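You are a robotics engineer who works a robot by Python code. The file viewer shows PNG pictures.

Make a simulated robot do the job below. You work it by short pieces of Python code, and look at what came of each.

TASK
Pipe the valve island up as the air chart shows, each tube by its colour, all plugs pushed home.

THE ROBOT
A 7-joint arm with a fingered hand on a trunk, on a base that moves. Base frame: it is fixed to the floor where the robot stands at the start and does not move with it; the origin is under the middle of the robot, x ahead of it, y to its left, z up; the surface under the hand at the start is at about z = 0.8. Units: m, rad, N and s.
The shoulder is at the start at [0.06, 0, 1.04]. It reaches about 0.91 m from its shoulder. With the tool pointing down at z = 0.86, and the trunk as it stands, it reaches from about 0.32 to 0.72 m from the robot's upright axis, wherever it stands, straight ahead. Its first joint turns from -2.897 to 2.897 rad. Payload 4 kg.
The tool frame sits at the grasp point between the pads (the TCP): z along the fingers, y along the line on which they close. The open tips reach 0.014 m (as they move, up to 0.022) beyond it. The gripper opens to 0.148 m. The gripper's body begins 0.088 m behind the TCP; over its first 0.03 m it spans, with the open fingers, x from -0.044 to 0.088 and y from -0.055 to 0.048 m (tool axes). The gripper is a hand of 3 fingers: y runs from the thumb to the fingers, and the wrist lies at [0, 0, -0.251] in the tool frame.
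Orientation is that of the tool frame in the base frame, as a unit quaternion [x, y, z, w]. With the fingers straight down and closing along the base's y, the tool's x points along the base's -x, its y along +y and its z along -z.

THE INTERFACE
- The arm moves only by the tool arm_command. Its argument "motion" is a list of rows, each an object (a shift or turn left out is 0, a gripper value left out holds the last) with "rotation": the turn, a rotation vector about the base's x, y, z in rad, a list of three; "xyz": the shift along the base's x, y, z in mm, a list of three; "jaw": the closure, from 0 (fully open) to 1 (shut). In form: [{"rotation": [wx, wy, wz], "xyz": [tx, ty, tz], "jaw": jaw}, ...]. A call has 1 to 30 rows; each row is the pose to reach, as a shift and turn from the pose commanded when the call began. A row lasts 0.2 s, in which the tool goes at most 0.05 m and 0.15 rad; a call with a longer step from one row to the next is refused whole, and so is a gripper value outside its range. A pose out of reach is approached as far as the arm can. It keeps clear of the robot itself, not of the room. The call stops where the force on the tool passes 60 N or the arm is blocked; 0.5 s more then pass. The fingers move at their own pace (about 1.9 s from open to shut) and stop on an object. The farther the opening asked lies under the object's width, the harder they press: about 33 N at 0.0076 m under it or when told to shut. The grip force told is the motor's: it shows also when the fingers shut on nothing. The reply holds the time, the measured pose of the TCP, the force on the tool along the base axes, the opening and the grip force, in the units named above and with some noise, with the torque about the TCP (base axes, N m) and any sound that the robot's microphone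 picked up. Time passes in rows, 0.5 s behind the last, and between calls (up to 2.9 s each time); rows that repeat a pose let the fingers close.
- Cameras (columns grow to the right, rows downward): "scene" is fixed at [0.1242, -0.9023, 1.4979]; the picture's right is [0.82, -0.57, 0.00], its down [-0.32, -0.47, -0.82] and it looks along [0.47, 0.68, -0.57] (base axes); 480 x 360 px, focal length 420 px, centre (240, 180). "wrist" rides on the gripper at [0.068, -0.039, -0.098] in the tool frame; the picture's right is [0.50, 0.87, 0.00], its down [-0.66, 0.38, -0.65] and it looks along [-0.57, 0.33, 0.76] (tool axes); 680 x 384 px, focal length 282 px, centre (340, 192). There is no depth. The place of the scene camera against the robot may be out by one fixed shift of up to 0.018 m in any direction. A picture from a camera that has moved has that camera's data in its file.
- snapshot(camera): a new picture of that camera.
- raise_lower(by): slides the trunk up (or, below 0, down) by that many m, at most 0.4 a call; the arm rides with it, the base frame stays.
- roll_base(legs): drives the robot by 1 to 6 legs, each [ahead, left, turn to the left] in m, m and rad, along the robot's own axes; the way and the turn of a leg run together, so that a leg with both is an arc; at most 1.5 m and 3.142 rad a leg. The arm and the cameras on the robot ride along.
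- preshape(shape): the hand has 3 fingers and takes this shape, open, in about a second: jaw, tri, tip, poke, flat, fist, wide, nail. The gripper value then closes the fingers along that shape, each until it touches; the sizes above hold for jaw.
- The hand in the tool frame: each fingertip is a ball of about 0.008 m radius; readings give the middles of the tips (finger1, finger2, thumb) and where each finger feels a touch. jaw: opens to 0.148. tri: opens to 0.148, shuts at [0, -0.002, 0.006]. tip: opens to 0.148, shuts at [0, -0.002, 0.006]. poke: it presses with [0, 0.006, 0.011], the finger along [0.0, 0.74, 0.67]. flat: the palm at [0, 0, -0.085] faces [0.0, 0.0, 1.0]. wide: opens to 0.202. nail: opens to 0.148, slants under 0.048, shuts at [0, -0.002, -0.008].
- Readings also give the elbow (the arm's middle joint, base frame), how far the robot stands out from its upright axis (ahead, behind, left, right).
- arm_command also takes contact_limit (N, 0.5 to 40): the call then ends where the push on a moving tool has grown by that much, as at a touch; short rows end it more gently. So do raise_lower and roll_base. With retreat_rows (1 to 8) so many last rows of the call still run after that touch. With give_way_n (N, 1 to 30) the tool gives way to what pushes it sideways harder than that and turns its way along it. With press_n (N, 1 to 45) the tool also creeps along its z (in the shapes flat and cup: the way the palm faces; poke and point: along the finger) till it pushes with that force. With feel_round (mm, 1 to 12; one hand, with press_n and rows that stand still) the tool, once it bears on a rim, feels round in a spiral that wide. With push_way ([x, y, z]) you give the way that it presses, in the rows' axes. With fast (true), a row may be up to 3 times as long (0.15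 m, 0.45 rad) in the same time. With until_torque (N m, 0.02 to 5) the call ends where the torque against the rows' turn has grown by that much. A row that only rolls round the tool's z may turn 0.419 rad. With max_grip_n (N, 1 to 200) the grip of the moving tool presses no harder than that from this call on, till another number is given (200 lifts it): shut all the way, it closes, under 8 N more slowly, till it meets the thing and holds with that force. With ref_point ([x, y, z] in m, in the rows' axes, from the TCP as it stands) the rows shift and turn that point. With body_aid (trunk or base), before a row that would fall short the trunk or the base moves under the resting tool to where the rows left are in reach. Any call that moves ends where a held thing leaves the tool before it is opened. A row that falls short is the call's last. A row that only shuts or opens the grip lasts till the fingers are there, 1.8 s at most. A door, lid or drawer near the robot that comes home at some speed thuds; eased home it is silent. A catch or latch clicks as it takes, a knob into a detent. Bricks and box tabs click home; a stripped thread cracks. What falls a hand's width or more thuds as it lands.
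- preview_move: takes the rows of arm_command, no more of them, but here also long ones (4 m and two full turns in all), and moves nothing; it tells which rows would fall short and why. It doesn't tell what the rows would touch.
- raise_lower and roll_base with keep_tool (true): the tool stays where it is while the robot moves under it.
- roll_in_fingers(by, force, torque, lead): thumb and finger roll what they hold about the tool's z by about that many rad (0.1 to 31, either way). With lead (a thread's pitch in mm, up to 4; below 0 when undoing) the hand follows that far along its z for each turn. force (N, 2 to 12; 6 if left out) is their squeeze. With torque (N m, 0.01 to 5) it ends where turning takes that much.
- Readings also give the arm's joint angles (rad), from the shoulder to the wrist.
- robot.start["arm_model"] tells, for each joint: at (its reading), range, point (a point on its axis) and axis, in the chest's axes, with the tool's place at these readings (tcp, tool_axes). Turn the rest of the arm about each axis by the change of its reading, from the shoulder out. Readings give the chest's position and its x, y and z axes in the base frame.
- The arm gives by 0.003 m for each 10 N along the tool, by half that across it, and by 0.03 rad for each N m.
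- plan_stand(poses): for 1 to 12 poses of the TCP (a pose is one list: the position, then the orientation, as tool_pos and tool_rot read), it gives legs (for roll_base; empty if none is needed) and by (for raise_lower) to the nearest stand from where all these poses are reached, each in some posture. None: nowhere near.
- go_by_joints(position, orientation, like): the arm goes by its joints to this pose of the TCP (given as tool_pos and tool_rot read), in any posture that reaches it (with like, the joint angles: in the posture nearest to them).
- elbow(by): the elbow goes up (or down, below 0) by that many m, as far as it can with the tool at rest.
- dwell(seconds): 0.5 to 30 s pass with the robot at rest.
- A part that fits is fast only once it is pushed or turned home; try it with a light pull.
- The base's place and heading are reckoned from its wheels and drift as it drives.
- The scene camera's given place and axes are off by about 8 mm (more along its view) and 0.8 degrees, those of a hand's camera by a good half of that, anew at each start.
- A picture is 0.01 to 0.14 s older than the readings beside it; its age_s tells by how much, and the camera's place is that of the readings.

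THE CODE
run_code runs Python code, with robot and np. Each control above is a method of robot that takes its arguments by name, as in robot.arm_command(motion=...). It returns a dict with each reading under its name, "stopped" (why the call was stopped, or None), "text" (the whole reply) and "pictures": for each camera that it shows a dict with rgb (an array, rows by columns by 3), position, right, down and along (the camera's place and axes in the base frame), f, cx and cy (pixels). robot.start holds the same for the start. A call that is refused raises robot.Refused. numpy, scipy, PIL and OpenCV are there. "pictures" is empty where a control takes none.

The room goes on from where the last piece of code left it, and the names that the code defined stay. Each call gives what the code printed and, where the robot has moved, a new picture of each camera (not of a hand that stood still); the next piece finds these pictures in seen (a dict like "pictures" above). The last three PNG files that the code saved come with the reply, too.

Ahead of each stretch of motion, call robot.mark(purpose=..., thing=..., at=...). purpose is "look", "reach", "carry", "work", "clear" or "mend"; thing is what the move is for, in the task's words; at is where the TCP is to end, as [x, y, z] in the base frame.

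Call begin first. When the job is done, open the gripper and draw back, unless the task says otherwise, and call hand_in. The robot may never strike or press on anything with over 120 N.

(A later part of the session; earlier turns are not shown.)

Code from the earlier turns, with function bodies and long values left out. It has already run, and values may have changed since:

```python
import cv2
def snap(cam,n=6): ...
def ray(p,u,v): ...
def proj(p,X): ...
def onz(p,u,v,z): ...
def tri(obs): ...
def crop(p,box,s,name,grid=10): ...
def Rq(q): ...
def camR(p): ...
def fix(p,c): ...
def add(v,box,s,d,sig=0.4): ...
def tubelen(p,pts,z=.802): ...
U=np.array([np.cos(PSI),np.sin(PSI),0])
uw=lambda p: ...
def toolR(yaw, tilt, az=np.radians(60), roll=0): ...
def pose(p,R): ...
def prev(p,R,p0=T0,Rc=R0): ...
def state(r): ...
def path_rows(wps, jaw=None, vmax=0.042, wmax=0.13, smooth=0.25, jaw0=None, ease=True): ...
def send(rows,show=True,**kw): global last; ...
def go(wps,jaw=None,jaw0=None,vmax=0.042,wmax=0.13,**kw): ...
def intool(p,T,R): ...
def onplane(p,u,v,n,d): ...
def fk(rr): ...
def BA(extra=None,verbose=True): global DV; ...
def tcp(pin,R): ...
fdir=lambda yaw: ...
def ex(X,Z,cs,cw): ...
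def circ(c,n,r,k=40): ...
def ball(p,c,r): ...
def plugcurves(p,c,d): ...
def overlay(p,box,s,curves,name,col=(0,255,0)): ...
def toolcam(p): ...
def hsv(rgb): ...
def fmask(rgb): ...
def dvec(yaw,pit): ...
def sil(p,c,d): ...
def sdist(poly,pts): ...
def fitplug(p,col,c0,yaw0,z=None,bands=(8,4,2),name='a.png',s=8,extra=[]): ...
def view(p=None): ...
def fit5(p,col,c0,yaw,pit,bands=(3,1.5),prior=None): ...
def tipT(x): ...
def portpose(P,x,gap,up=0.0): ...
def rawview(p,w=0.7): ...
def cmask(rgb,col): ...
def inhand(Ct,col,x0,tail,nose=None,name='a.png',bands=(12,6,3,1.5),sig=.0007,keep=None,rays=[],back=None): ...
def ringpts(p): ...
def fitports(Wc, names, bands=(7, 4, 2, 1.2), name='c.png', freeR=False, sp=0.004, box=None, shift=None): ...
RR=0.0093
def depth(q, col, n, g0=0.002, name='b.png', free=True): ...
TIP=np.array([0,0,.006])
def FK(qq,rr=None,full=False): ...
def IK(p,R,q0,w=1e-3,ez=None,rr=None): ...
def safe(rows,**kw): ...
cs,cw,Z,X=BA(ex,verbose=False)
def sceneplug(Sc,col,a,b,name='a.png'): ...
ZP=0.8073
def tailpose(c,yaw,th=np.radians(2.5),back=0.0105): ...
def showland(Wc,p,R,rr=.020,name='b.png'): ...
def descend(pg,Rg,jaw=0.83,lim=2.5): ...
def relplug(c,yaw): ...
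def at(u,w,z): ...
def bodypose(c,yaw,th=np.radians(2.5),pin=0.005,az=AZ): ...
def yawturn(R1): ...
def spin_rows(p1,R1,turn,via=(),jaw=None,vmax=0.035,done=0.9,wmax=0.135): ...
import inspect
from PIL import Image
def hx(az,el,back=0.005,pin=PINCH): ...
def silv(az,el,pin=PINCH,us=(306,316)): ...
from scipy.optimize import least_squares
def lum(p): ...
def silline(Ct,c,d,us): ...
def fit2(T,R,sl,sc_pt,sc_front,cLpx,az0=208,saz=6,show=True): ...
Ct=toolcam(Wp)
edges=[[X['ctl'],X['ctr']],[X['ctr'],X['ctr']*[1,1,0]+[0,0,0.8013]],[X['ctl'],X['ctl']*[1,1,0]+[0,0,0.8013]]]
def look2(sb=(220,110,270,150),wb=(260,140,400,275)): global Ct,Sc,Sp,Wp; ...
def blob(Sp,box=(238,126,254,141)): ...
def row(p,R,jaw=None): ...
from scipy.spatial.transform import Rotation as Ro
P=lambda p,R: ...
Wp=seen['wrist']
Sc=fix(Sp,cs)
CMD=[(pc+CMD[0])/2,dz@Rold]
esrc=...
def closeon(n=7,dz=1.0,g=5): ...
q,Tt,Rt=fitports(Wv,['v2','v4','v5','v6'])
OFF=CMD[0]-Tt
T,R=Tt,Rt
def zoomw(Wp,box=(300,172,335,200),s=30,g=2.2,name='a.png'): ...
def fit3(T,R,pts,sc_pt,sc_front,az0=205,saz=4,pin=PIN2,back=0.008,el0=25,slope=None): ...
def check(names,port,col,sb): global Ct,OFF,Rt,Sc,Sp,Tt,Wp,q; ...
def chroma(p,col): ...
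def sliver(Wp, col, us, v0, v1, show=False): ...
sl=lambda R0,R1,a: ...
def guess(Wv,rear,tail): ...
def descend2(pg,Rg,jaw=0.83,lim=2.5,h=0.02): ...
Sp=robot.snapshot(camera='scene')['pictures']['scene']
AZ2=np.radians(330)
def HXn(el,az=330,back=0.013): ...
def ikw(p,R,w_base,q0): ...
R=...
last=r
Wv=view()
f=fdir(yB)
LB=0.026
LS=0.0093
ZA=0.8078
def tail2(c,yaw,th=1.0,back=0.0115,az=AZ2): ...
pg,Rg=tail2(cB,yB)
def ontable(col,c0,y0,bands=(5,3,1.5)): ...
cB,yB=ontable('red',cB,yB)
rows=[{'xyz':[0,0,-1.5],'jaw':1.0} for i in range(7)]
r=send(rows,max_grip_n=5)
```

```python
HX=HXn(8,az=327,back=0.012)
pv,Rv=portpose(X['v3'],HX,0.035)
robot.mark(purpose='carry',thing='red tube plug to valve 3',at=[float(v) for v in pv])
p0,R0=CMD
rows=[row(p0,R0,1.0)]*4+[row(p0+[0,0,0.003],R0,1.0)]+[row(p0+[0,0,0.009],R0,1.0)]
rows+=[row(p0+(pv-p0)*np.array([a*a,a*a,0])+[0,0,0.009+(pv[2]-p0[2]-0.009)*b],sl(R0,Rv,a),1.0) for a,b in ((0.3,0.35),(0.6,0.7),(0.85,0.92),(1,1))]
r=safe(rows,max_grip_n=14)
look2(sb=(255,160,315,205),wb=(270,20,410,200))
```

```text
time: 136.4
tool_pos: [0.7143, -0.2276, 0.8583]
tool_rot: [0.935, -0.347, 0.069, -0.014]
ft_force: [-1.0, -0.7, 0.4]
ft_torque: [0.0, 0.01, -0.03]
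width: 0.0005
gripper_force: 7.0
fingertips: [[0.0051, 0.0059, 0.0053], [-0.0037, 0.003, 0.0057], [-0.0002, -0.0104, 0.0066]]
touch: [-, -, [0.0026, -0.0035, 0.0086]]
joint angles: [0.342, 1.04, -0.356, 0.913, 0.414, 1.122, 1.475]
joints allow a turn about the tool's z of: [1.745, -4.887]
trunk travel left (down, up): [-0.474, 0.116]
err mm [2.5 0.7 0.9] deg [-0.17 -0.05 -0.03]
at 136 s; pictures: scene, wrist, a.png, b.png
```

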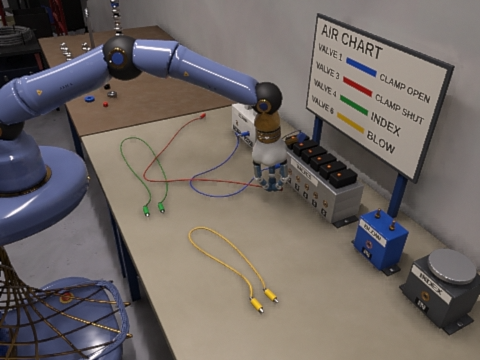

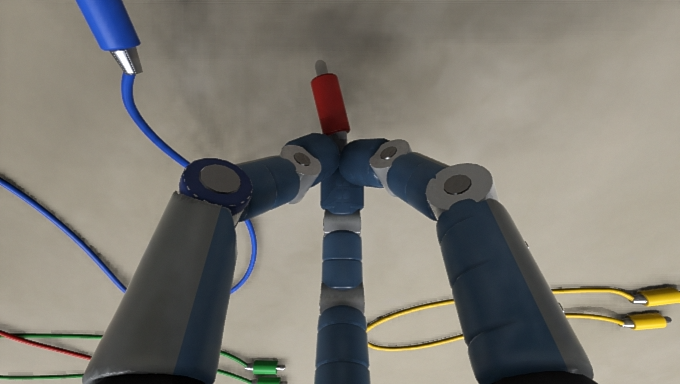

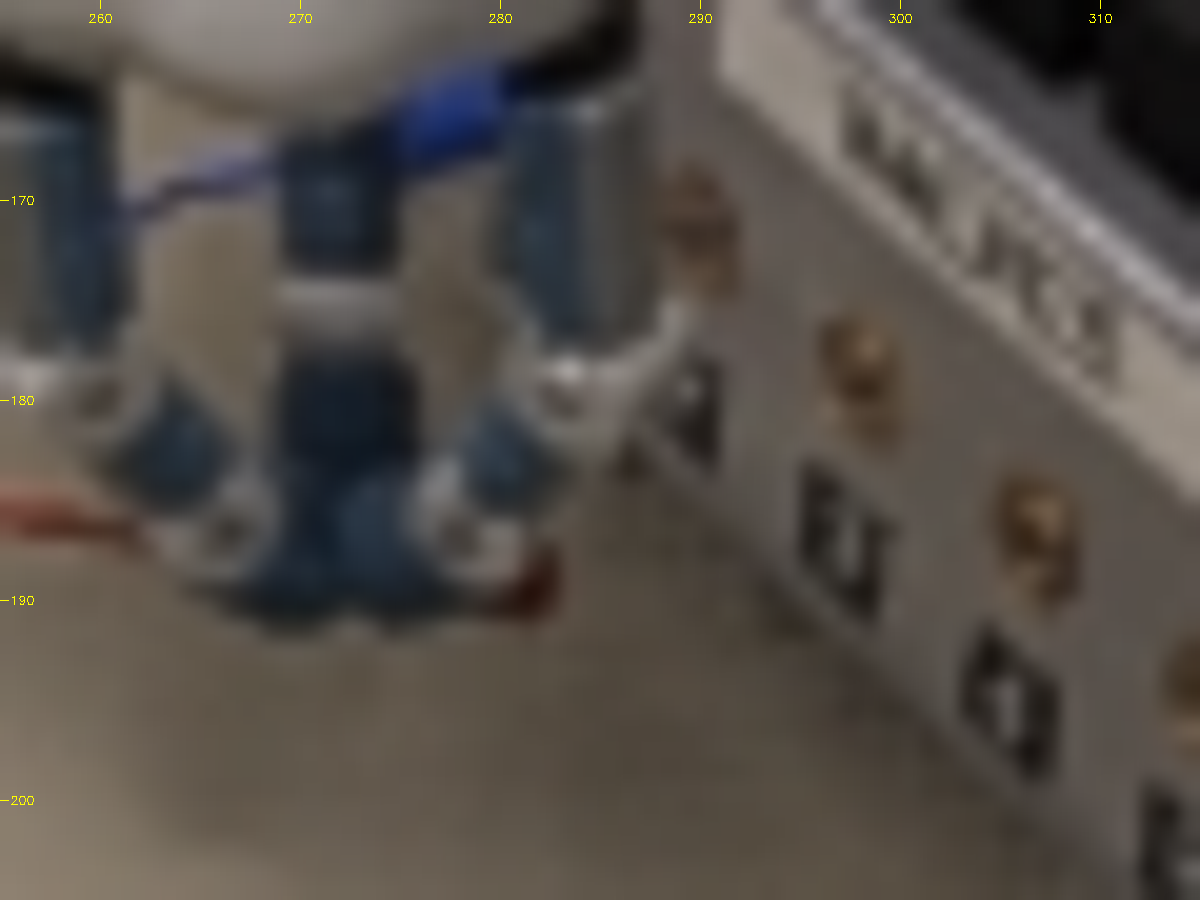

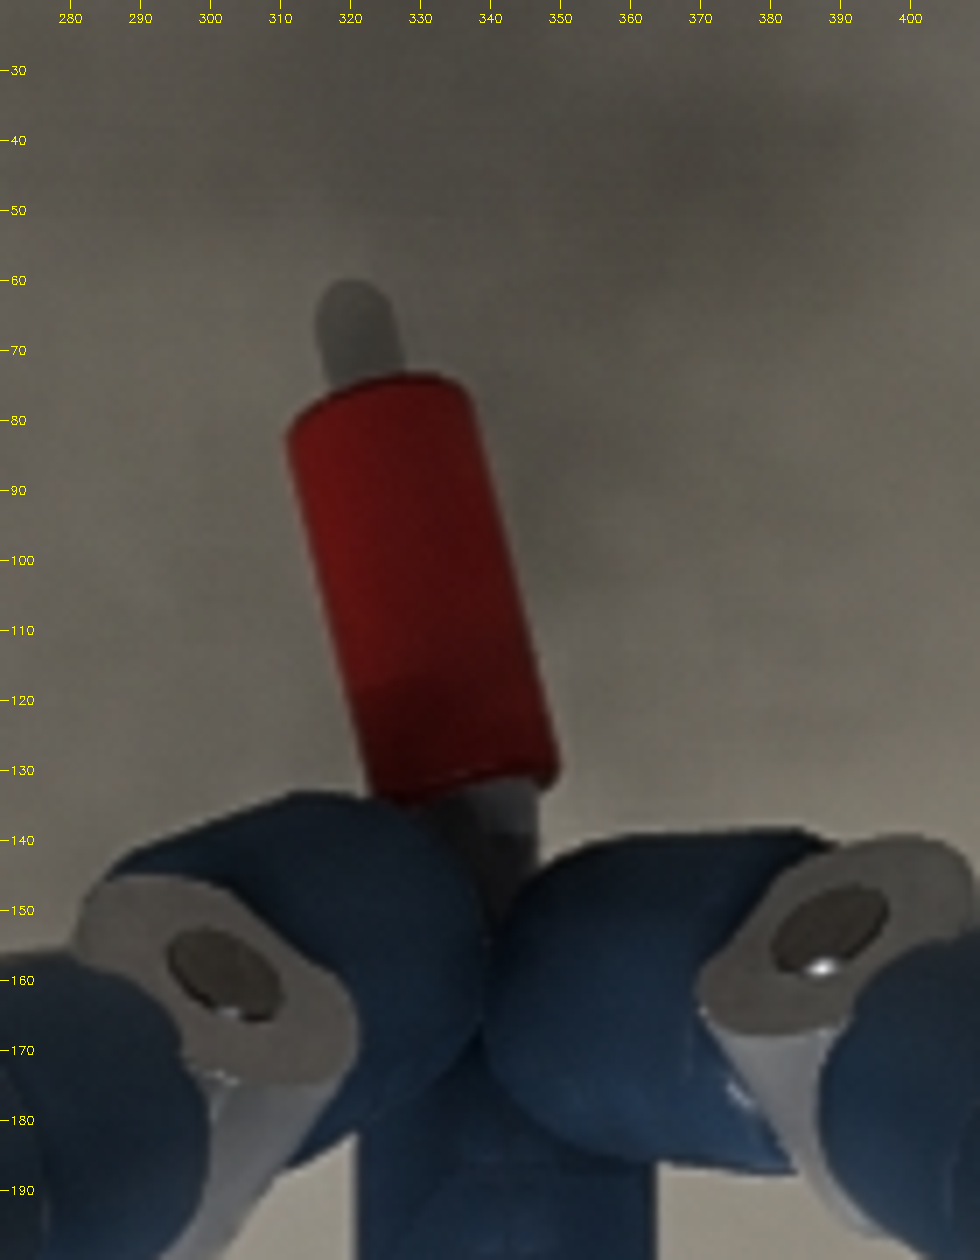

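```python
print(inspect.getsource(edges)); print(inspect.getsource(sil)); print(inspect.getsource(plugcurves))
def fit5(Wp,col,x0,tip_px=None,scene=None,vmax=None,bands=(14,7,3,1.5),name='a.png',Rprior=(0.013,0.009,0.003),T=None,R=None):
    Ct=toolcam(Wp); x=np.array(x0,float); f0=dvec(AZ2,0); l0=dvec(AZ2-np.pi/2,0)
    cd=lambda x:(x[:3],dvec(x[3],x[4]))
    for b in bands:
        pts=edges(Ct,col,*cd(x),b)
        if vmax: pts=pts[pts[:,1]<vmax]
        def f(x):
            c,d=cd(x); s=sdist(sil(Ct,c,d),pts); s=np.sign(s)*np.sqrt(np.log1p((s/(b/3))**2))*(b/3)
            o=[s/0.3/np.sqrt(max(1,len(s)/12))]
            if tip_px is not None: o.append((proj(Ct,c+d*(LB/2+LS-0.0026))-tip_px)/0.6)
            if scene is not None:
                Sc_,T_,R_,px=scene; o.append((proj(Sc_,T_+R_@(c+d*LB/2))-px)/np.array([0.45,0.25]))
            re=c-d*LB/2; o.append([(re@f0-Rprior[0])/Rprior[2],(re[2]-Rprior[1]-0.006*np.sin(x[4]))/Rprior[2]])
            return np.concatenate(o)
        s=least_squares(f,x,x_scale=[1e-3,1e-3,1e-3,.05,.05]); x=s.x
    c,d=cd(x); cov=np.linalg.pinv(s.jac.T@s.jac)
    J=np.array([(tipT(x+1e-5*e)-tipT(x))/1e-5 for e in np.eye(5)]).T; w_,V=np.linalg.eigh(J@cov@J.T)
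    re=c-d*LB/2
    print('rear fwd,left,z',np.round([re@f0*1000,re@l0*1000,re[2]*1000],1),'az,el',np.round(np.degrees(x[3:]),1),'tip sd',np.round(np.sqrt(w_)*1000,1),'cost',round(s.cost,1),'n',len(pts))
    box=(280,20,400,170); overlay(Ct,box,7,plugcurves(Ct,c,d),name); a=np.array(Image.open(name))
    for t_ in pts: cv2.circle(a,tuple(((t_-box[:2])*7).astype(int)),1,(255,0,255),-1)
    Image.fromarray(a).save(name)
    return x
x0=HXn(35,az=318,back=0.016)
xa=fit5(Wp,'red',x0,tip_px=np.array([320.8,65.5]))
T,R=CMD[0]-OFF,Rq(last['tool_rot'])
print(proj(Sc,T+R@(xa[:3]+dvec(xa[3],xa[4])*LB/2)))
overlay(Sc,(262,175,302,200),26,plugcurves(Sc,T+R@xa[:3],R@dvec(xa[3],xa[4]))+[ball(Sc,T+R@t,0.008) for t in np.array(last['fingertips'])],'b.png')
```

```text
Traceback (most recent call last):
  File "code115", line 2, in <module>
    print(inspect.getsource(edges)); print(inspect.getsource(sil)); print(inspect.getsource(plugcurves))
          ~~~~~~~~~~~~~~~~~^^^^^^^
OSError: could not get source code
at 136 s; pictures: none, as the robot has not moved
```

```python
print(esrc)
def fit5(Wp,col,x0,tip_px=None,scene=None,vmax=None,bands=(14,7,3,1.5),name='a.png',Rprior=(0.013,0.009,0.003)):
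    Ct=toolcam(Wp); x=np.array(x0,float); f0=dvec(AZ2,0); l0=dvec(AZ2-np.pi/2,0)
    cd=lambda x:(x[:3],dvec(x[3],x[4]))
    for b in bands:
        pts=edges(Ct,col,*cd(x),b)
        if vmax: pts=pts[pts[:,1]<vmax]
        def f(x):
            c,d=cd(x); s=sdist(sil(Ct,c,d),pts); s=np.sign(s)*np.sqrt(np.log1p((s/(b/3))**2))*(b/3)
            o=[s/0.3/np.sqrt(max(1,len(s)/12))]
            if tip_px is not None: o.append((proj(Ct,c+d*(LB/2+LS-0.0026))-tip_px)/0.6)
            if scene is not None:
                Sc_,T_,R_,px=scene; o.append((proj(Sc_,T_+R_@(c+d*LB/2))-px)/np.array([0.45,0.25]))
            re=c-d*LB/2; o.append([(re@f0-Rprior[0])/Rprior[2],(re[2]-Rprior[1]-0.006*np.sin(x[4]))/Rprior[2]])
            return np.concatenate(o)
        s=least_squares(f,x,x_scale=[1e-3,1e-3,1e-3,.05,.05]); x=s.x
    c,d=cd(x); cov=np.linalg.pinv(s.jac.T@s.jac)
    J=np.array([(tipT(x+1e-5*e)-tipT(x))/1e-5 for e in np.eye(5)]).T; w_,V=np.linalg.eigh(J@cov@J.T)
    re=c-d*LB/2
    print('rear fwd,left,z',np.round([re@f0*1000,re@l0*1000,re[2]*1000],1),'az,el',np.round(np.degrees(x[3:]),1),'tip sd',np.round(np.sqrt(w_)*1000,1),'cost',round(s.cost,1),'n',len(pts))
    box=(280,20,400,170); overlay(Ct,box,7,plugcurves(Ct,c,d),name); a=np.array(Image.open(name))
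    for t_ in pts: cv2.circle(a,tuple(((t_-box[:2])*7).astype(int)),1,(255,0,255),-1)
    Image.fromarray(a).save(name)
    return x
x0=HXn(35,az=318,back=0.016)
xa=fit5(Wp,'red',x0,tip_px=np.array([320.8,65.5]))
T,R=CMD[0]-OFF,Rq(last['tool_rot'])
print(proj(Sc,T+R@(xa[:3]+dvec(xa[3],xa[4])*LB/2)))
overlay(Sc,(262,175,302,200),26,plugcurves(Sc,T+R@xa[:3],R@dvec(xa[3],xa[4]))+[ball(Sc,T+R@t,0.008) for t in np.array(last['fingertips'])],'b.png')
```

```text
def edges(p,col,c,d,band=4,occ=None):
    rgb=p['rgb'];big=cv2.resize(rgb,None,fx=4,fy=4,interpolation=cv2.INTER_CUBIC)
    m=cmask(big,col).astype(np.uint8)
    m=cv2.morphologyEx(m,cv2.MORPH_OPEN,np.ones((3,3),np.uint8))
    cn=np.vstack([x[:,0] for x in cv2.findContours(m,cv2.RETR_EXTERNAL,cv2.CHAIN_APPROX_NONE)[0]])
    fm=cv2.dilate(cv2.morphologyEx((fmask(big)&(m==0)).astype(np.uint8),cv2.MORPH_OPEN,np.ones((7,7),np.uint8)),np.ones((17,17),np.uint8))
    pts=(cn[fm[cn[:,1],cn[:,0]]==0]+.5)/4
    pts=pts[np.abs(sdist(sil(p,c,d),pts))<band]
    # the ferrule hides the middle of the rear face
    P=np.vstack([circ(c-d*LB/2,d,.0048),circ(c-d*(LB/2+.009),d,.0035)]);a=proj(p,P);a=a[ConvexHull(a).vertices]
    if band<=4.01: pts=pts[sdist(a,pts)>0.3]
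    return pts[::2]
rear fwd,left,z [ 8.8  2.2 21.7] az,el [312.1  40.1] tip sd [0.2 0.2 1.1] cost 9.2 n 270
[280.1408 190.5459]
at 136 s; pictures: a.png, b.png
```

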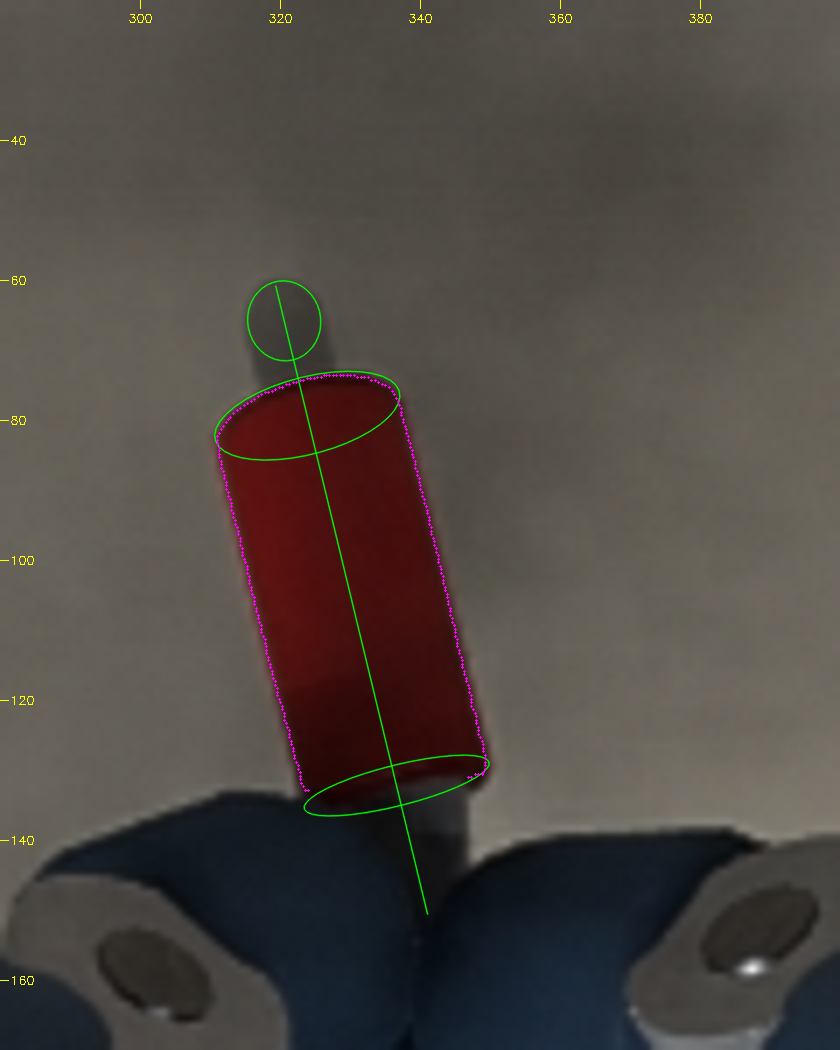

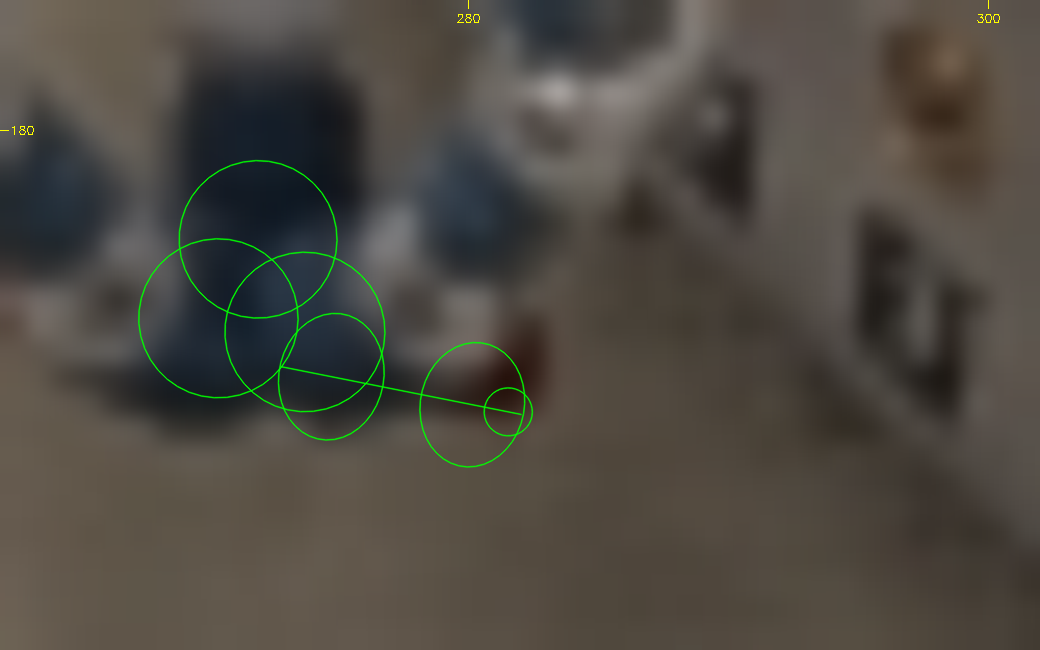

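```python
RB=0.00625; LB=0.025; LS=0.009
def fit5(Wp,col,x0,tip_px=None,scene=None,vmax=None,bands=(14,7,3,1.5),name='a.png',sk=0.02):
    Ct=toolcam(Wp); C=Ct['position']; x=np.r_[x0[:5],1.0]; f0=dvec(AZ2,0); l0=dvec(AZ2-np.pi/2,0)
    cd=lambda x:(C+(x[:3]-C)/x[5],dvec(x[3],x[4]))
    for b in bands:
        pts=edges(Ct,col,*cd(x),b)
        if vmax: pts=pts[pts[:,1]<vmax]
        def f(x):
            c,d=cd(x); s=sdist(sil(Ct,c,d),pts); s=np.sign(s)*np.sqrt(np.log1p((s/(b/3))**2))*(b/3)
            o=[s/0.3/np.sqrt(max(1,len(s)/12)),[(x[5]-1)/sk]]
            if tip_px is not None: o.append((proj(Ct,c+d*(LB/2+LS-0.0026))-tip_px)/0.6)
            if scene is not None:
                Sc_,T_,R_,px=scene; o.append((proj(Sc_,T_+R_@(x[:3]+d*LB/2))-px)/np.array([0.5,0.25]))
            return np.concatenate(o)
        s=least_squares(f,x,x_scale=[1e-3,1e-3,1e-3,.05,.05,.01]); x=s.x
    c,d=cd(x); cov=np.linalg.pinv(s.jac.T@s.jac)
    J=np.array([(tipT((x+1e-5*e)[:5])-tipT(x[:5]))/1e-5 for e in np.eye(6)]).T; w_,V=np.linalg.eigh(J@cov@J.T)
    re=x[:3]-d*LB/2
    print('rear fwd,left,z',np.round([re@f0*1000,re@l0*1000,re[2]*1000],1),'az,el',np.round(np.degrees(x[3:5]),1),'k',round(x[5],3),'tip sd',np.round(np.sqrt(w_)*1000,1),'cost',round(s.cost,1),'n',len(pts))
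    box=(280,0,400,170); overlay(Ct,box,6,plugcurves(Ct,c,d),name); a=np.array(Image.open(name))
    for t_ in pts: cv2.circle(a,tuple(((t_-box[:2])*6).astype(int)),1,(255,0,255),-1)
    Image.fromarray(a).save(name)
    return x[:5]
xb=fit5(Wp,'red',xa,tip_px=np.array([320.8,65.5]),bands=(7,3,1.5))
print(proj(Sc,T+R@(xb[:3]+dvec(xb[3],xb[4])*LB/2)))
HX=fit5(Wp,'red',xb,tip_px=np.array([320.8,65.5]),scene=(Sc,T,R,np.array([281.1,188.7])),bands=(3,1.5))
overlay(Sc,(262,175,302,200),26,plugcurves(Sc,T+R@HX[:3],R@dvec(HX[3],HX[4])),'b.png')
pv,Rv=portpose(X['v3'],HX,0.008); print(pv,IK(pv,Rv,np.array(last['joint angles'])))
```

```text
rear fwd,left,z [10.5  2.3 19.2] az,el [312.4  38. ] k 1.0 tip sd [0.1 0.2 3. ] cost 2.5 n 269
[280.5971 189.3078]
rear fwd,left,z [11.2  2.2 17.5] az,el [312.4  37.9] k 0.988 tip sd [0.1 0.2 0.8] cost 2.9 n 269
[ 0.7334 -0.2302  0.8576] (array([0.6314, 0.8187, 0.0727, 1.4769, 0.8402, 0.4052, 1.0975]), np.float64(2.339763067197159e-06))
at 136 s; pictures: a.png, b.png
```

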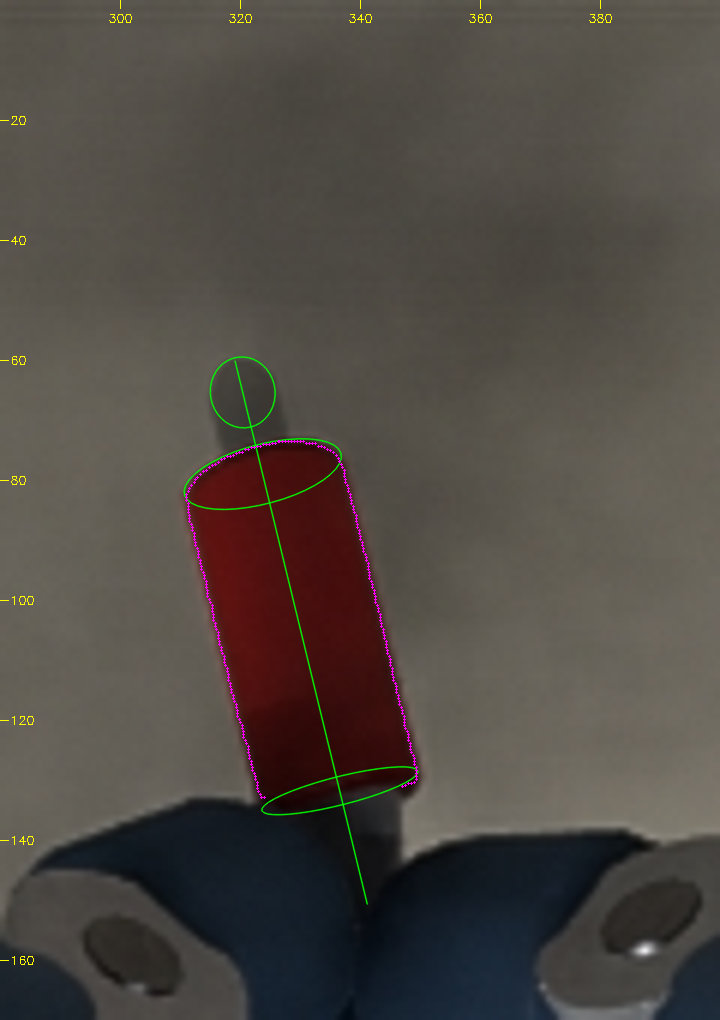

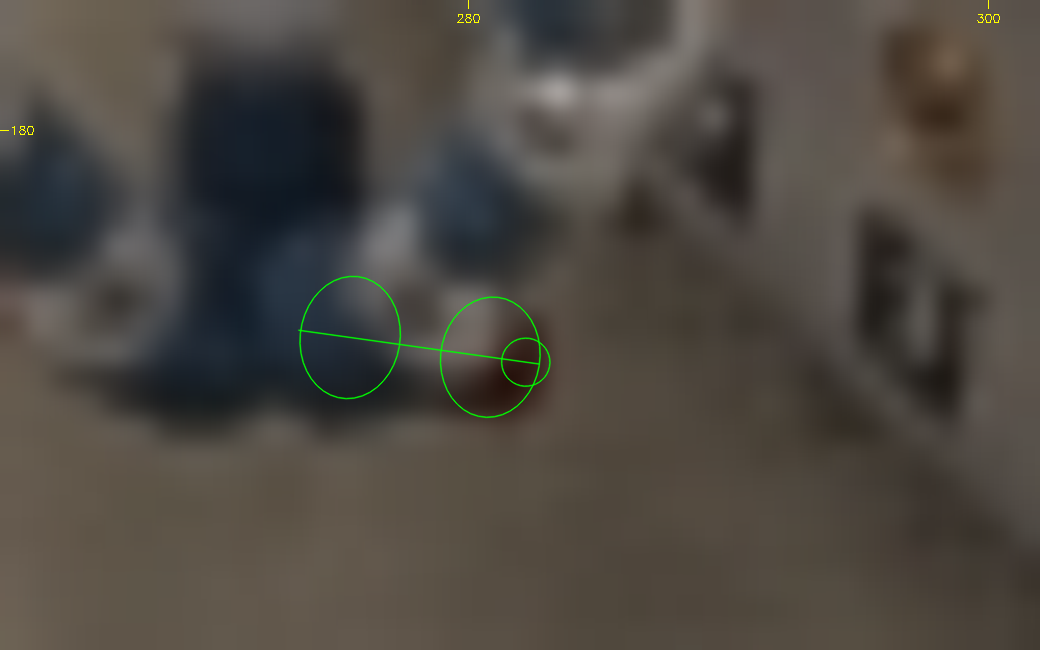

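```python
pv,Rv=portpose(X['v3'],HX,0.012,up=np.radians(1)); pv=pv+OFF+[0,0,0.001]
robot.mark(purpose='carry',thing='red tube plug to valve 3',at=[float(v) for v in pv])
r=safe(path_rows([(pv,Rv)],vmax=0.012,wmax=0.11))
look2(sb=(265,160,315,195),wb=(270,0,410,170))
```

```text
time: 138.2
tool_pos: [0.7305, -0.2267, 0.8568]
tool_rot: [0.835, -0.437, 0.313, -0.114]
ft_force: [0.8, -0.5, -0.5]
ft_torque: [-0.04, -0.02, 0.02]
width: 0.0
gripper_force: 5.4
fingertips: [[0.0051, 0.0059, 0.0053], [-0.0037, 0.003, 0.0057], [-0.0006, -0.0086, 0.0054]]
touch: [-, -, [0.0032, -0.0042, 0.0084]]
joint angles: [0.642, 0.806, 0.082, 1.515, 0.922, 0.386, 1.009]
joints allow a turn about the tool's z of: [2.094, -5.585]
trunk travel left (down, up): [-0.474, 0.116]
err mm [ 0.5  2.4 -0. ] deg [ 0.03 -0.03  0.04]
at 138 s; pictures: scene, wrist, a.png, b.png
```

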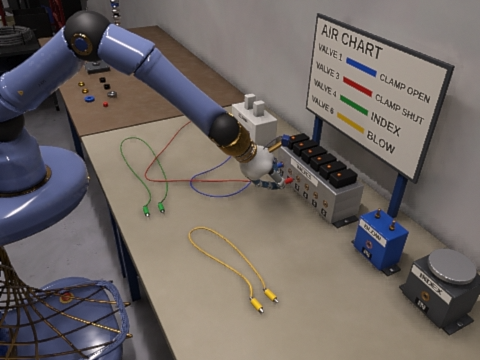

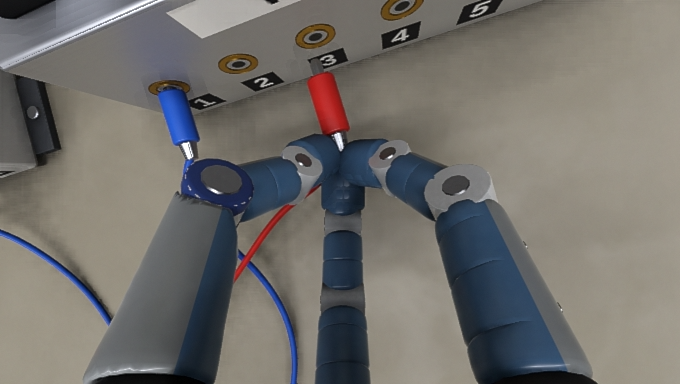

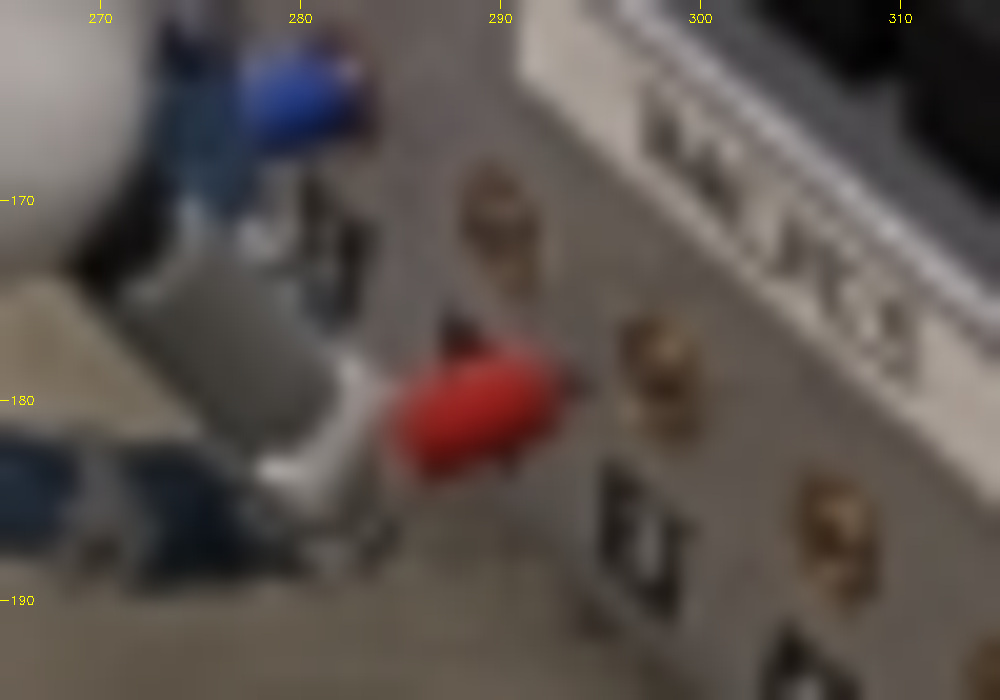

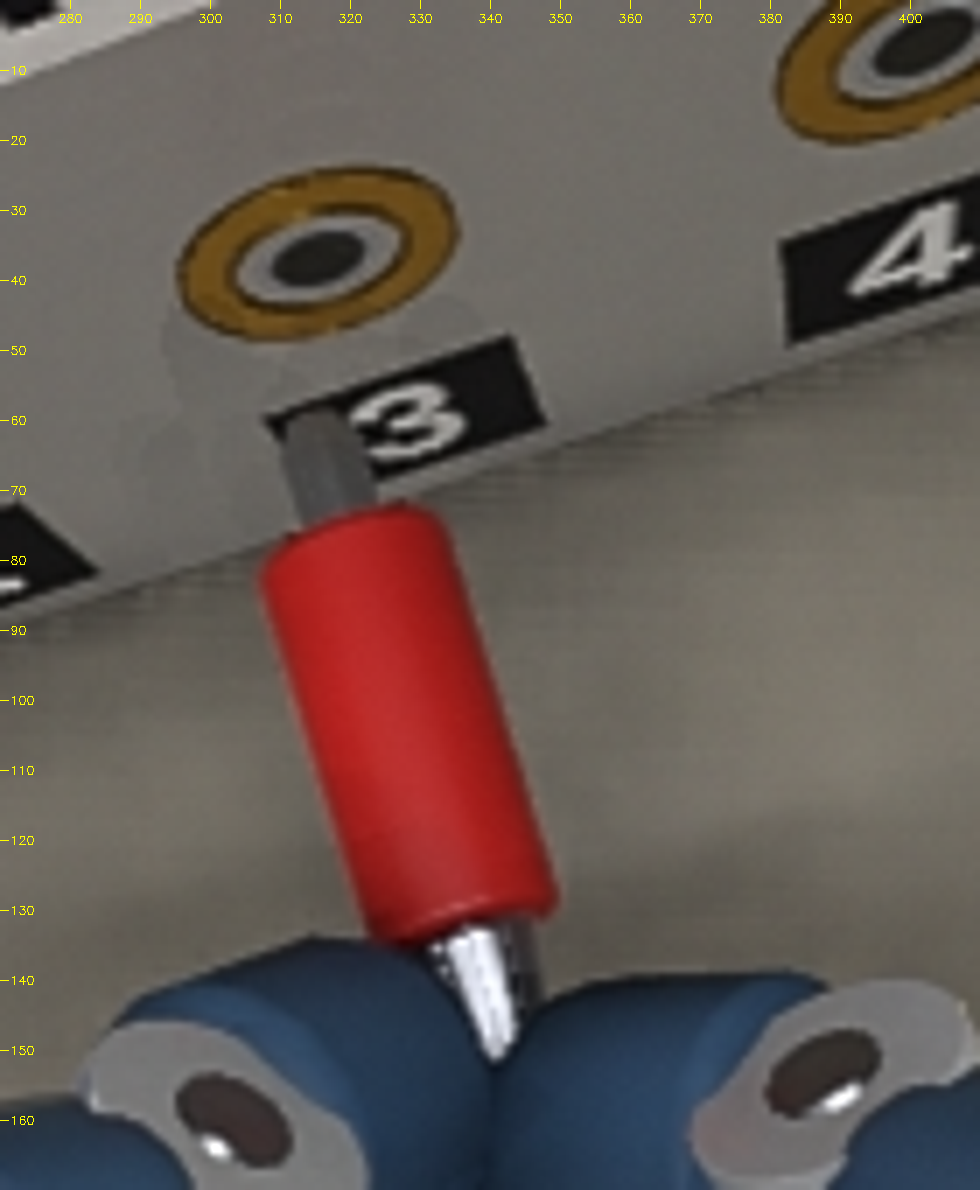

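```python
def axispts(Sp,Sc,col,T,R,x,fr=(0.15,0.55)):
    c=T+R@x[:3]; d=R@dvec(x[3],x[4]); a=proj(Sc,c+d*LB/2); b=proj(Sc,c-d*LB/2)
    m=chroma(Sp,col); out=[]
    for u in range(int(min(a[0],b[0]))-1,int(max(a[0],b[0]))+2):
        t=(u+0.5-a[0])/(b[0]-a[0])
        if not fr[0]<=t<=fr[1]: continue
        v=a[1]+t*(b[1]-a[1]); vs=np.arange(int(v)-5,int(v)+6); w=m[vs,u]
        w=np.clip(w-0.35*w.max()-0.65*np.median(np.r_[w[:2],w[-2:]]).clip(None,0.3*w.max()),0,None)
        if w.max()>12: out.append((u+0.5,float((w*(vs+0.5)).sum()/w.sum())))
    return np.array(out)
def fit5(Wp,col,x0,scene=None,vmax=None,vmin=None,bands=(10,5,2.5,1.5),name='a.png',sk=0.02,extra=[]):
    Ct=toolcam(Wp); C=Ct['position']; x=np.r_[x0[:5],1.0]; f0=dvec(AZ2,0); l0=dvec(AZ2-np.pi/2,0)
    cd=lambda x:(C+(x[:3]-C)/x[5],dvec(x[3],x[4]))
    for b in bands:
        pts=edges(Ct,col,*cd(x),b)
        if vmax: pts=pts[pts[:,1]<vmax]
        if vmin: pts=pts[pts[:,1]>vmin]
        def f(x):
            c,d=cd(x); s=sdist(sil(Ct,c,d),pts); s=np.sign(s)*np.sqrt(np.log1p((s/(b/3))**2))*(b/3)
            o=[s/0.3/np.sqrt(max(1,len(s)/12)),[(x[5]-1)/sk]]
            if scene is not None and len(scene[3]):
                Sc_,T_,R_,px=scene; a=proj(Sc_,T_+R_@(x[:3]+d*LB/2)); b_=proj(Sc_,T_+R_@(x[:3]-d*LB/2))
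                o.append((a[1]+(px[:,0]-a[0])*(b_[1]-a[1])/(b_[0]-a[0])-px[:,1])/0.15/np.sqrt(len(px)))
            return np.concatenate(o)
        s=least_squares(f,x,x_scale=[1e-3,1e-3,1e-3,.05,.05,.01]); x=s.x
    c,d=cd(x); cov=np.linalg.pinv(s.jac.T@s.jac)
    J=np.array([(tipT((x+1e-5*e)[:5])-tipT(x[:5]))/1e-5 for e in np.eye(6)]).T; w_,V=np.linalg.eigh(J@cov@J.T)
    re=x[:3]-d*LB/2
    print('rear fwd,left,z',np.round([re@f0*1000,re@l0*1000,re[2]*1000],1),'az,el',np.round(np.degrees(x[3:5]),1),'k',round(x[5],3),'tip sd',np.round(np.sqrt(w_)*1000,1),'cost',round(s.cost,1),'n',len(pts))
    box=(270,0,410,170); overlay(Ct,box,6,plugcurves(Ct,c,d)+extra,name); a=np.array(Image.open(name))
    for t_ in pts: cv2.circle(a,tuple(((t_-box[:2])*6).astype(int)),1,(255,0,255),-1)
    Image.fromarray(a).save(name)
    return x[:5]
def check2(names,port,col,fr=(0.15,0.6),**kw):
    global q,Tt,Rt,OFF,Wp,Sp,Sc,Ct,HX
    Wp=robot.snapshot(camera='wrist')['pictures']['wrist']; Sp=robot.snapshot(camera='scene')['pictures']['scene']; Sc=fix(Sp,cs); Ct=toolcam(Wp)
    if names:
        W=view(Wp); W['position']=W['position']-OFF
        q,Tt,Rt=fitports(W,names); OFF=CMD[0]-Tt
    else: Tt,Rt=CMD[0]-OFF,Rq(last['tool_rot'])
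    x=fit5(Wp,col,HX,**kw); print(' wrist only: tip-port',np.round(uw(Tt+Rt@tipT(x)-X[port])*1000,1))
    px=axispts(Sp,Sc,col,Tt,Rt,x,fr)
    HX=fit5(Wp,col,x,scene=(Sc,Tt,Rt,px),extra=[(circ(X[port],U,RR)-Tt)@Rt,(circ(X[port],U,0.003)-Tt)@Rt],**{**kw,'bands':(2.5,1.5)})
    d=dvec(HX[3],HX[4]); t=Tt+Rt@tipT(HX)-X[port]
    print('tip-port uwz mm',np.round(uw(t)*1000,1),'dir',np.round(uw(Rt@d),3),'OFF',np.round(uw(OFF)*1000,1),'scene pts',len(px))
    u=np.round(proj(Sc,X[port])).astype(int); sb=(u[0]-28,u[1]-12,u[0]+10,u[1]+16)
    overlay(Sc,sb,26,plugcurves(Sc,Tt+Rt@HX[:3],Rt@d)+[circ(X[port],U,RR)],'b.png')
    return uw(t)
t=check2(['v2','v3','v4'],'v3','red')
```

```text
cam shift uwz [-0.3  0.7 -0.5] turn [-0.1  -0.46 -0.01] R 9.3 sd [0.4 0.5 0.3] n {'v2': 178, 'v3': 187, 'v4': 132} cost 10.3
rear fwd,left,z [12.4  2.2 15.7] az,el [308.6  34.6] k 1.0 tip sd [0.1 0.3 3.1] cost 1.7 n 278
 wrist only: tip-port [-11.6   2.3   4.9]
rear fwd,left,z [12.9  2.2 14.4] az,el [308.5  35.2] k 0.993 tip sd [0.1 0.2 1.3] cost 2.1 n 279
tip-port uwz mm [-12.    2.1   5.9] dir [0.996 0.057 0.073] OFF [-0.1 -0.1 -0.4] scene pts 3
at 138 s; pictures: c.png, a.png, b.png
```

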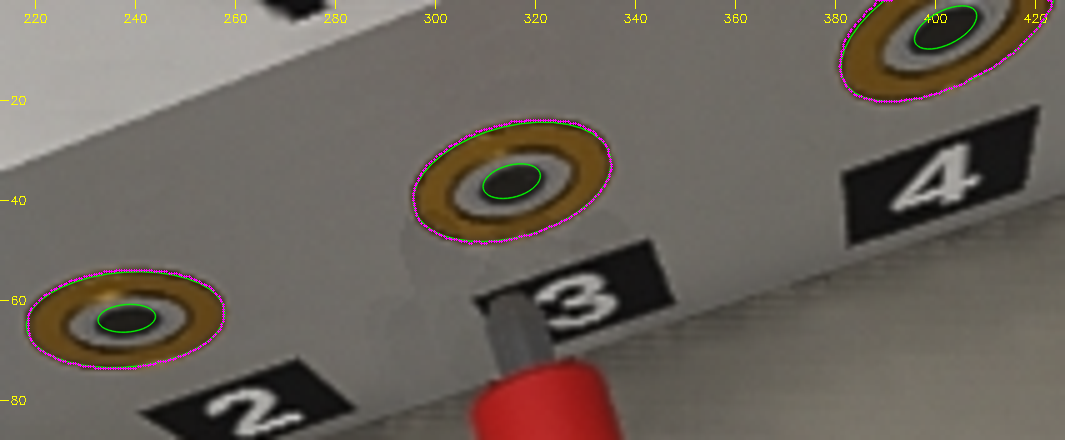

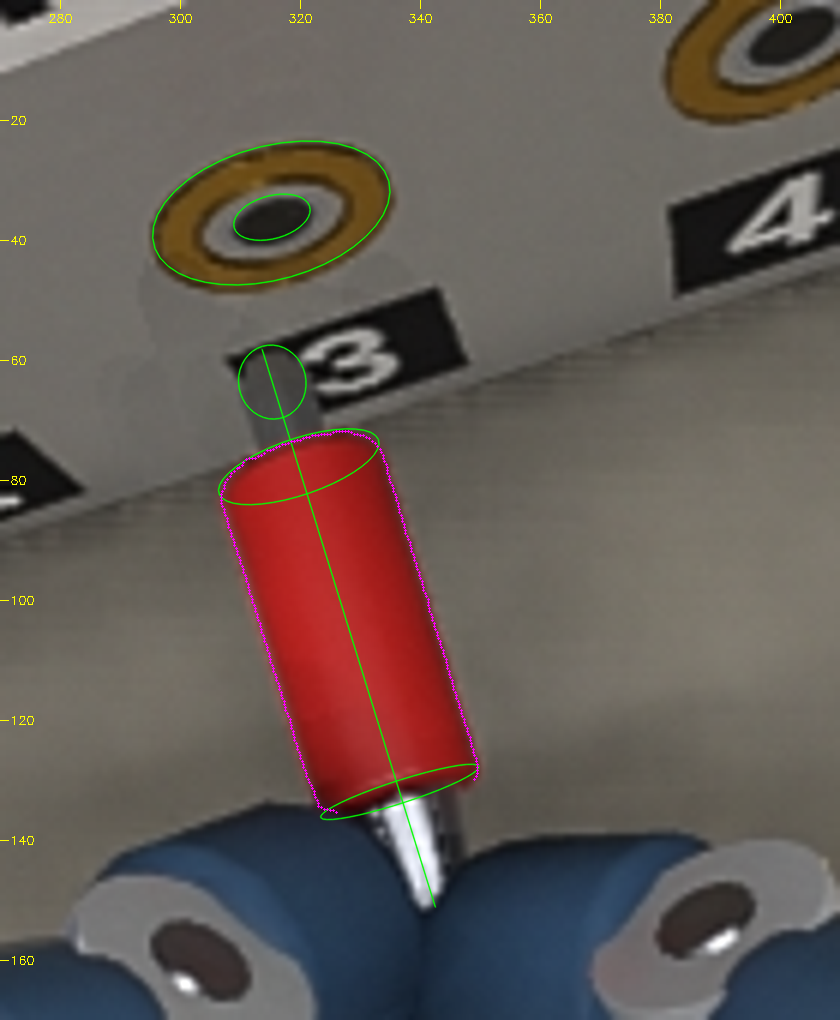

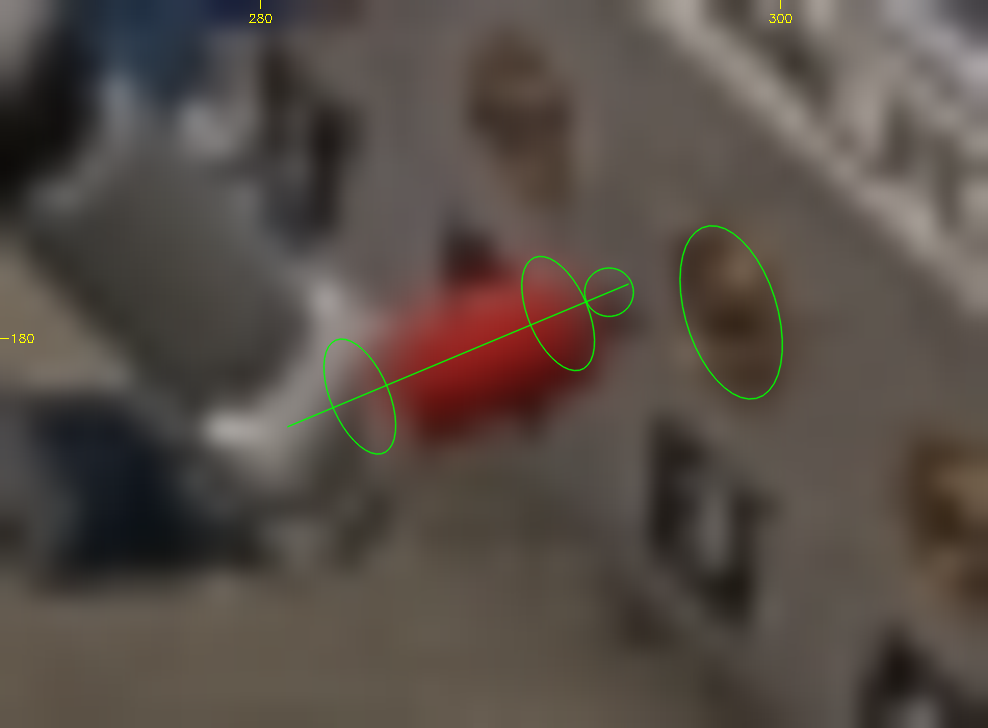

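```python
a=Sp['rgb'].astype(float); L=lum(Sp)
print(np.arange(283,301))
for v in range(174,187): print(v,np.round(L[v,283:301]).astype(int))
nr=100*(a[...,0]-a[...,1])/(a[...,0]+a[...,1]+1)
for v in range(174,187): print(v,np.round(nr[v,283:301]).astype(int))
def chroma(p,col):
    a=p['rgb'].astype(float)+2; r_,g,b=a[...,0],a[...,1],a[...,2]
    return 100*{'red':(r_-g)/(r_+g),'blue':(b-r_)/(b+r_),'green':(g-r_)/(g+r_),'yellow':(r_+g-2*b)/(r_+g+2*b)}[col]
print(axispts(Sp,Sc,'red',Tt,Rt,HX,(0.1,0.8)))
for n in ('v2','v3','v4','v5'): print(proj(Sc,X[n]))
```

```text
[283 284 285 286 287 288 289 290 291 292 293 294 295 296 297 298 299 300]
174 [82 92 92 91 88 95 91 75 69 85 83 86 91 87 83 82 82 83]
175 [83 91 90 91 73 89 96 89 80 85 83 83 92 89 77 84 89 89]
176 [90 89 91 91 48 50 90 92 85 87 83 83 81 58 61 86 92 89]
177 [96 87 91 91 47 44 68 95 91 85 87 84 82 53 69 95 79 89]
178 [121  96  90  94  74  84  83  82  78  74  65  77  84  61  60  63  67  87]
179 [136 117  95  88  77  77  73  67  63  58  53  65  84  75  48  42  59  75]
180 [125  97  81  71  69  66  61  55  49  50  70  83  87  97  70  62  63  74]
181 [100  82  69  62  57  51  44  39  38  52  80  86  85  86  71  56  57  77]
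182 [80 85 67 46 40 40 37 35 60 79 87 88 83 87 83 71 72 83]
183 [68 88 75 44 42 55 62 54 77 81 84 86 53 69 92 87 84 86]
184 [61 83 76 63 71 72 72 75 79 78 83 84 40 39 70 85 87 87]
185 [63 72 73 73 72 69 69 71 76 77 82 86 39 57 73 70 85 89]
186 [72 56 73 79 74 73 71 66 67 73 79 81 32 47 87 45 62 88]
174 [ 4  4  4  4  5  6  8 10 10  6  5  4  5  5  5  5  5  5]
175 [4 4 4 4 5 5 7 8 7 5 5 5 5 6 7 7 6 5]
176 [ 4  4  4  5 14 17 12 12 11  7  5  5  7 12 14  9  7  5]
177 [ 4  6  7 11 31 43 34 25 21 15  8  6  7 13 13  9 10  6]
178 [ 4  8 15 23 38 41 45 45 40 27 16  7  7 11 14 13 12  8]
179 [ 4 12 25 38 51 56 59 61 55 41 24  9  7  9 15 17 12  9]
180 [ 7 19 38 54 61 64 66 66 61 43 17  7  7  7 11 13 12  9]
181 [10 25 46 59 66 67 69 68 57 31 11  6  6  7  9 13 13  8]
182 [10 20 39 62 67 60 55 47 23 11  7  5  5  6  6  9  9  6]
183 [ 8 12 22 42 41 27 19 16  8  5  5  5  6  6  5  5  6  5]
184 [ 5  7 11 15 12 10  7  5  4  4  4  4  7  7  5  4  4  5]
185 [5 5 7 7 6 6 5 4 3 4 4 3 7 4 3 4 4 5]
186 [3 5 5 5 5 5 5 5 4 5 4 4 7 5 3 6 5 4]
[[285.5    181.4135]
 [286.5    181.6111]
 [287.5    181.1808]
 [288.5    180.53  ]
 [289.5    180.5787]
 [290.5    180.5555]]
[289.9421 171.5421]
[298.091 178.999]
[306.6462 186.8516]
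[315.6696 195.125 ]
at 138 s; pictures: none, as the robot has not moved
```

```python
t=check2(['v2','v3','v4'],'v3','red',fr=(0.1,0.75))
def align(port,gap,dz=0.0,turn=1.0):
    p1,R1=portpose(X[port],HX,gap)
    # smallest turn that levels the plug
    d=Rt@dvec(HX[3],HX[4]); ax=np.cross(d,U); dR=Ro.from_rotvec(ax/np.linalg.norm(ax)*np.arcsin(np.linalg.norm(ax))*turn).as_matrix()
    R1=dR@Rt; p1=X[port]-U*gap-R1@tipT(HX)+[0,0,dz]
    return p1+OFF,dR@CMD[1]
p1,R1=align('v3',0.004,dz=-0.0003)
print((p1-CMD[0])*1000)
r=safe(path_rows([(p1,R1)],vmax=0.005,wmax=0.04),show=False); print(r['ft_force'],r['gripper_force'])
t=check2(['v2','v3','v4'],'v3','red',fr=(0.1,0.75))
crop(Sp,(280,168,306,190),40,'c.png')
```

```text
cam shift uwz [-1.   0.  -0.1] turn [-0.1  -0.46 -0.01] R 9.31 sd [0.5 0.5 0.3] n {'v2': 179, 'v3': 186, 'v4': 133} cost 10.7
rear fwd,left,z [12.4  2.2 15.5] az,el [308.6  34.6] k 1.0 tip sd [0.1 0.3 3.1] cost 2.0 n 279
 wrist only: tip-port [-11.7   2.2   5.2]
rear fwd,left,z [12.2  2.3 16.4] az,el [308.1  36.9] k 1.01 tip sd [0.1 0.2 1.3] cost 3.7 n 279
tip-port uwz mm [-11.2   2.6   2.9] dir [0.997 0.061 0.042] OFF [-0.1 -0.1 -0.3] scene pts 5
[ 7.5087 -0.2878 -0.981 ]
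[-0.7, 0.0, -0.2] 4.3
cam shift uwz [-0.5  0.  -0.3] turn [-0.07 -0.57  0.08] R 9.3 sd [0.4 0.5 0.3] n {'v2': 175, 'v3': 184, 'v4': 202} cost 13.4
rear fwd,left,z [12.8  2.3 14.9] az,el [308.1  37.1] k 1.0 tip sd [0.2 0.5 3.1] cost 4.3 n 283
 wrist only: tip-port [-3.7 -1.1  0.8]
rear fwd,left,z [12.2  2.3 16.4] az,el [307.7  38.6] k 1.013 tip sd [0.2 0.2 1.4] cost 4.8 n 283
tip-port uwz mm [-3.2 -0.8 -1.6] dir [ 1.     0.001 -0.029] OFF [-0.9  0.7  0. ] scene pts 5
at 139 s; pictures: scene, wrist, a.png, b.png, c.png
```

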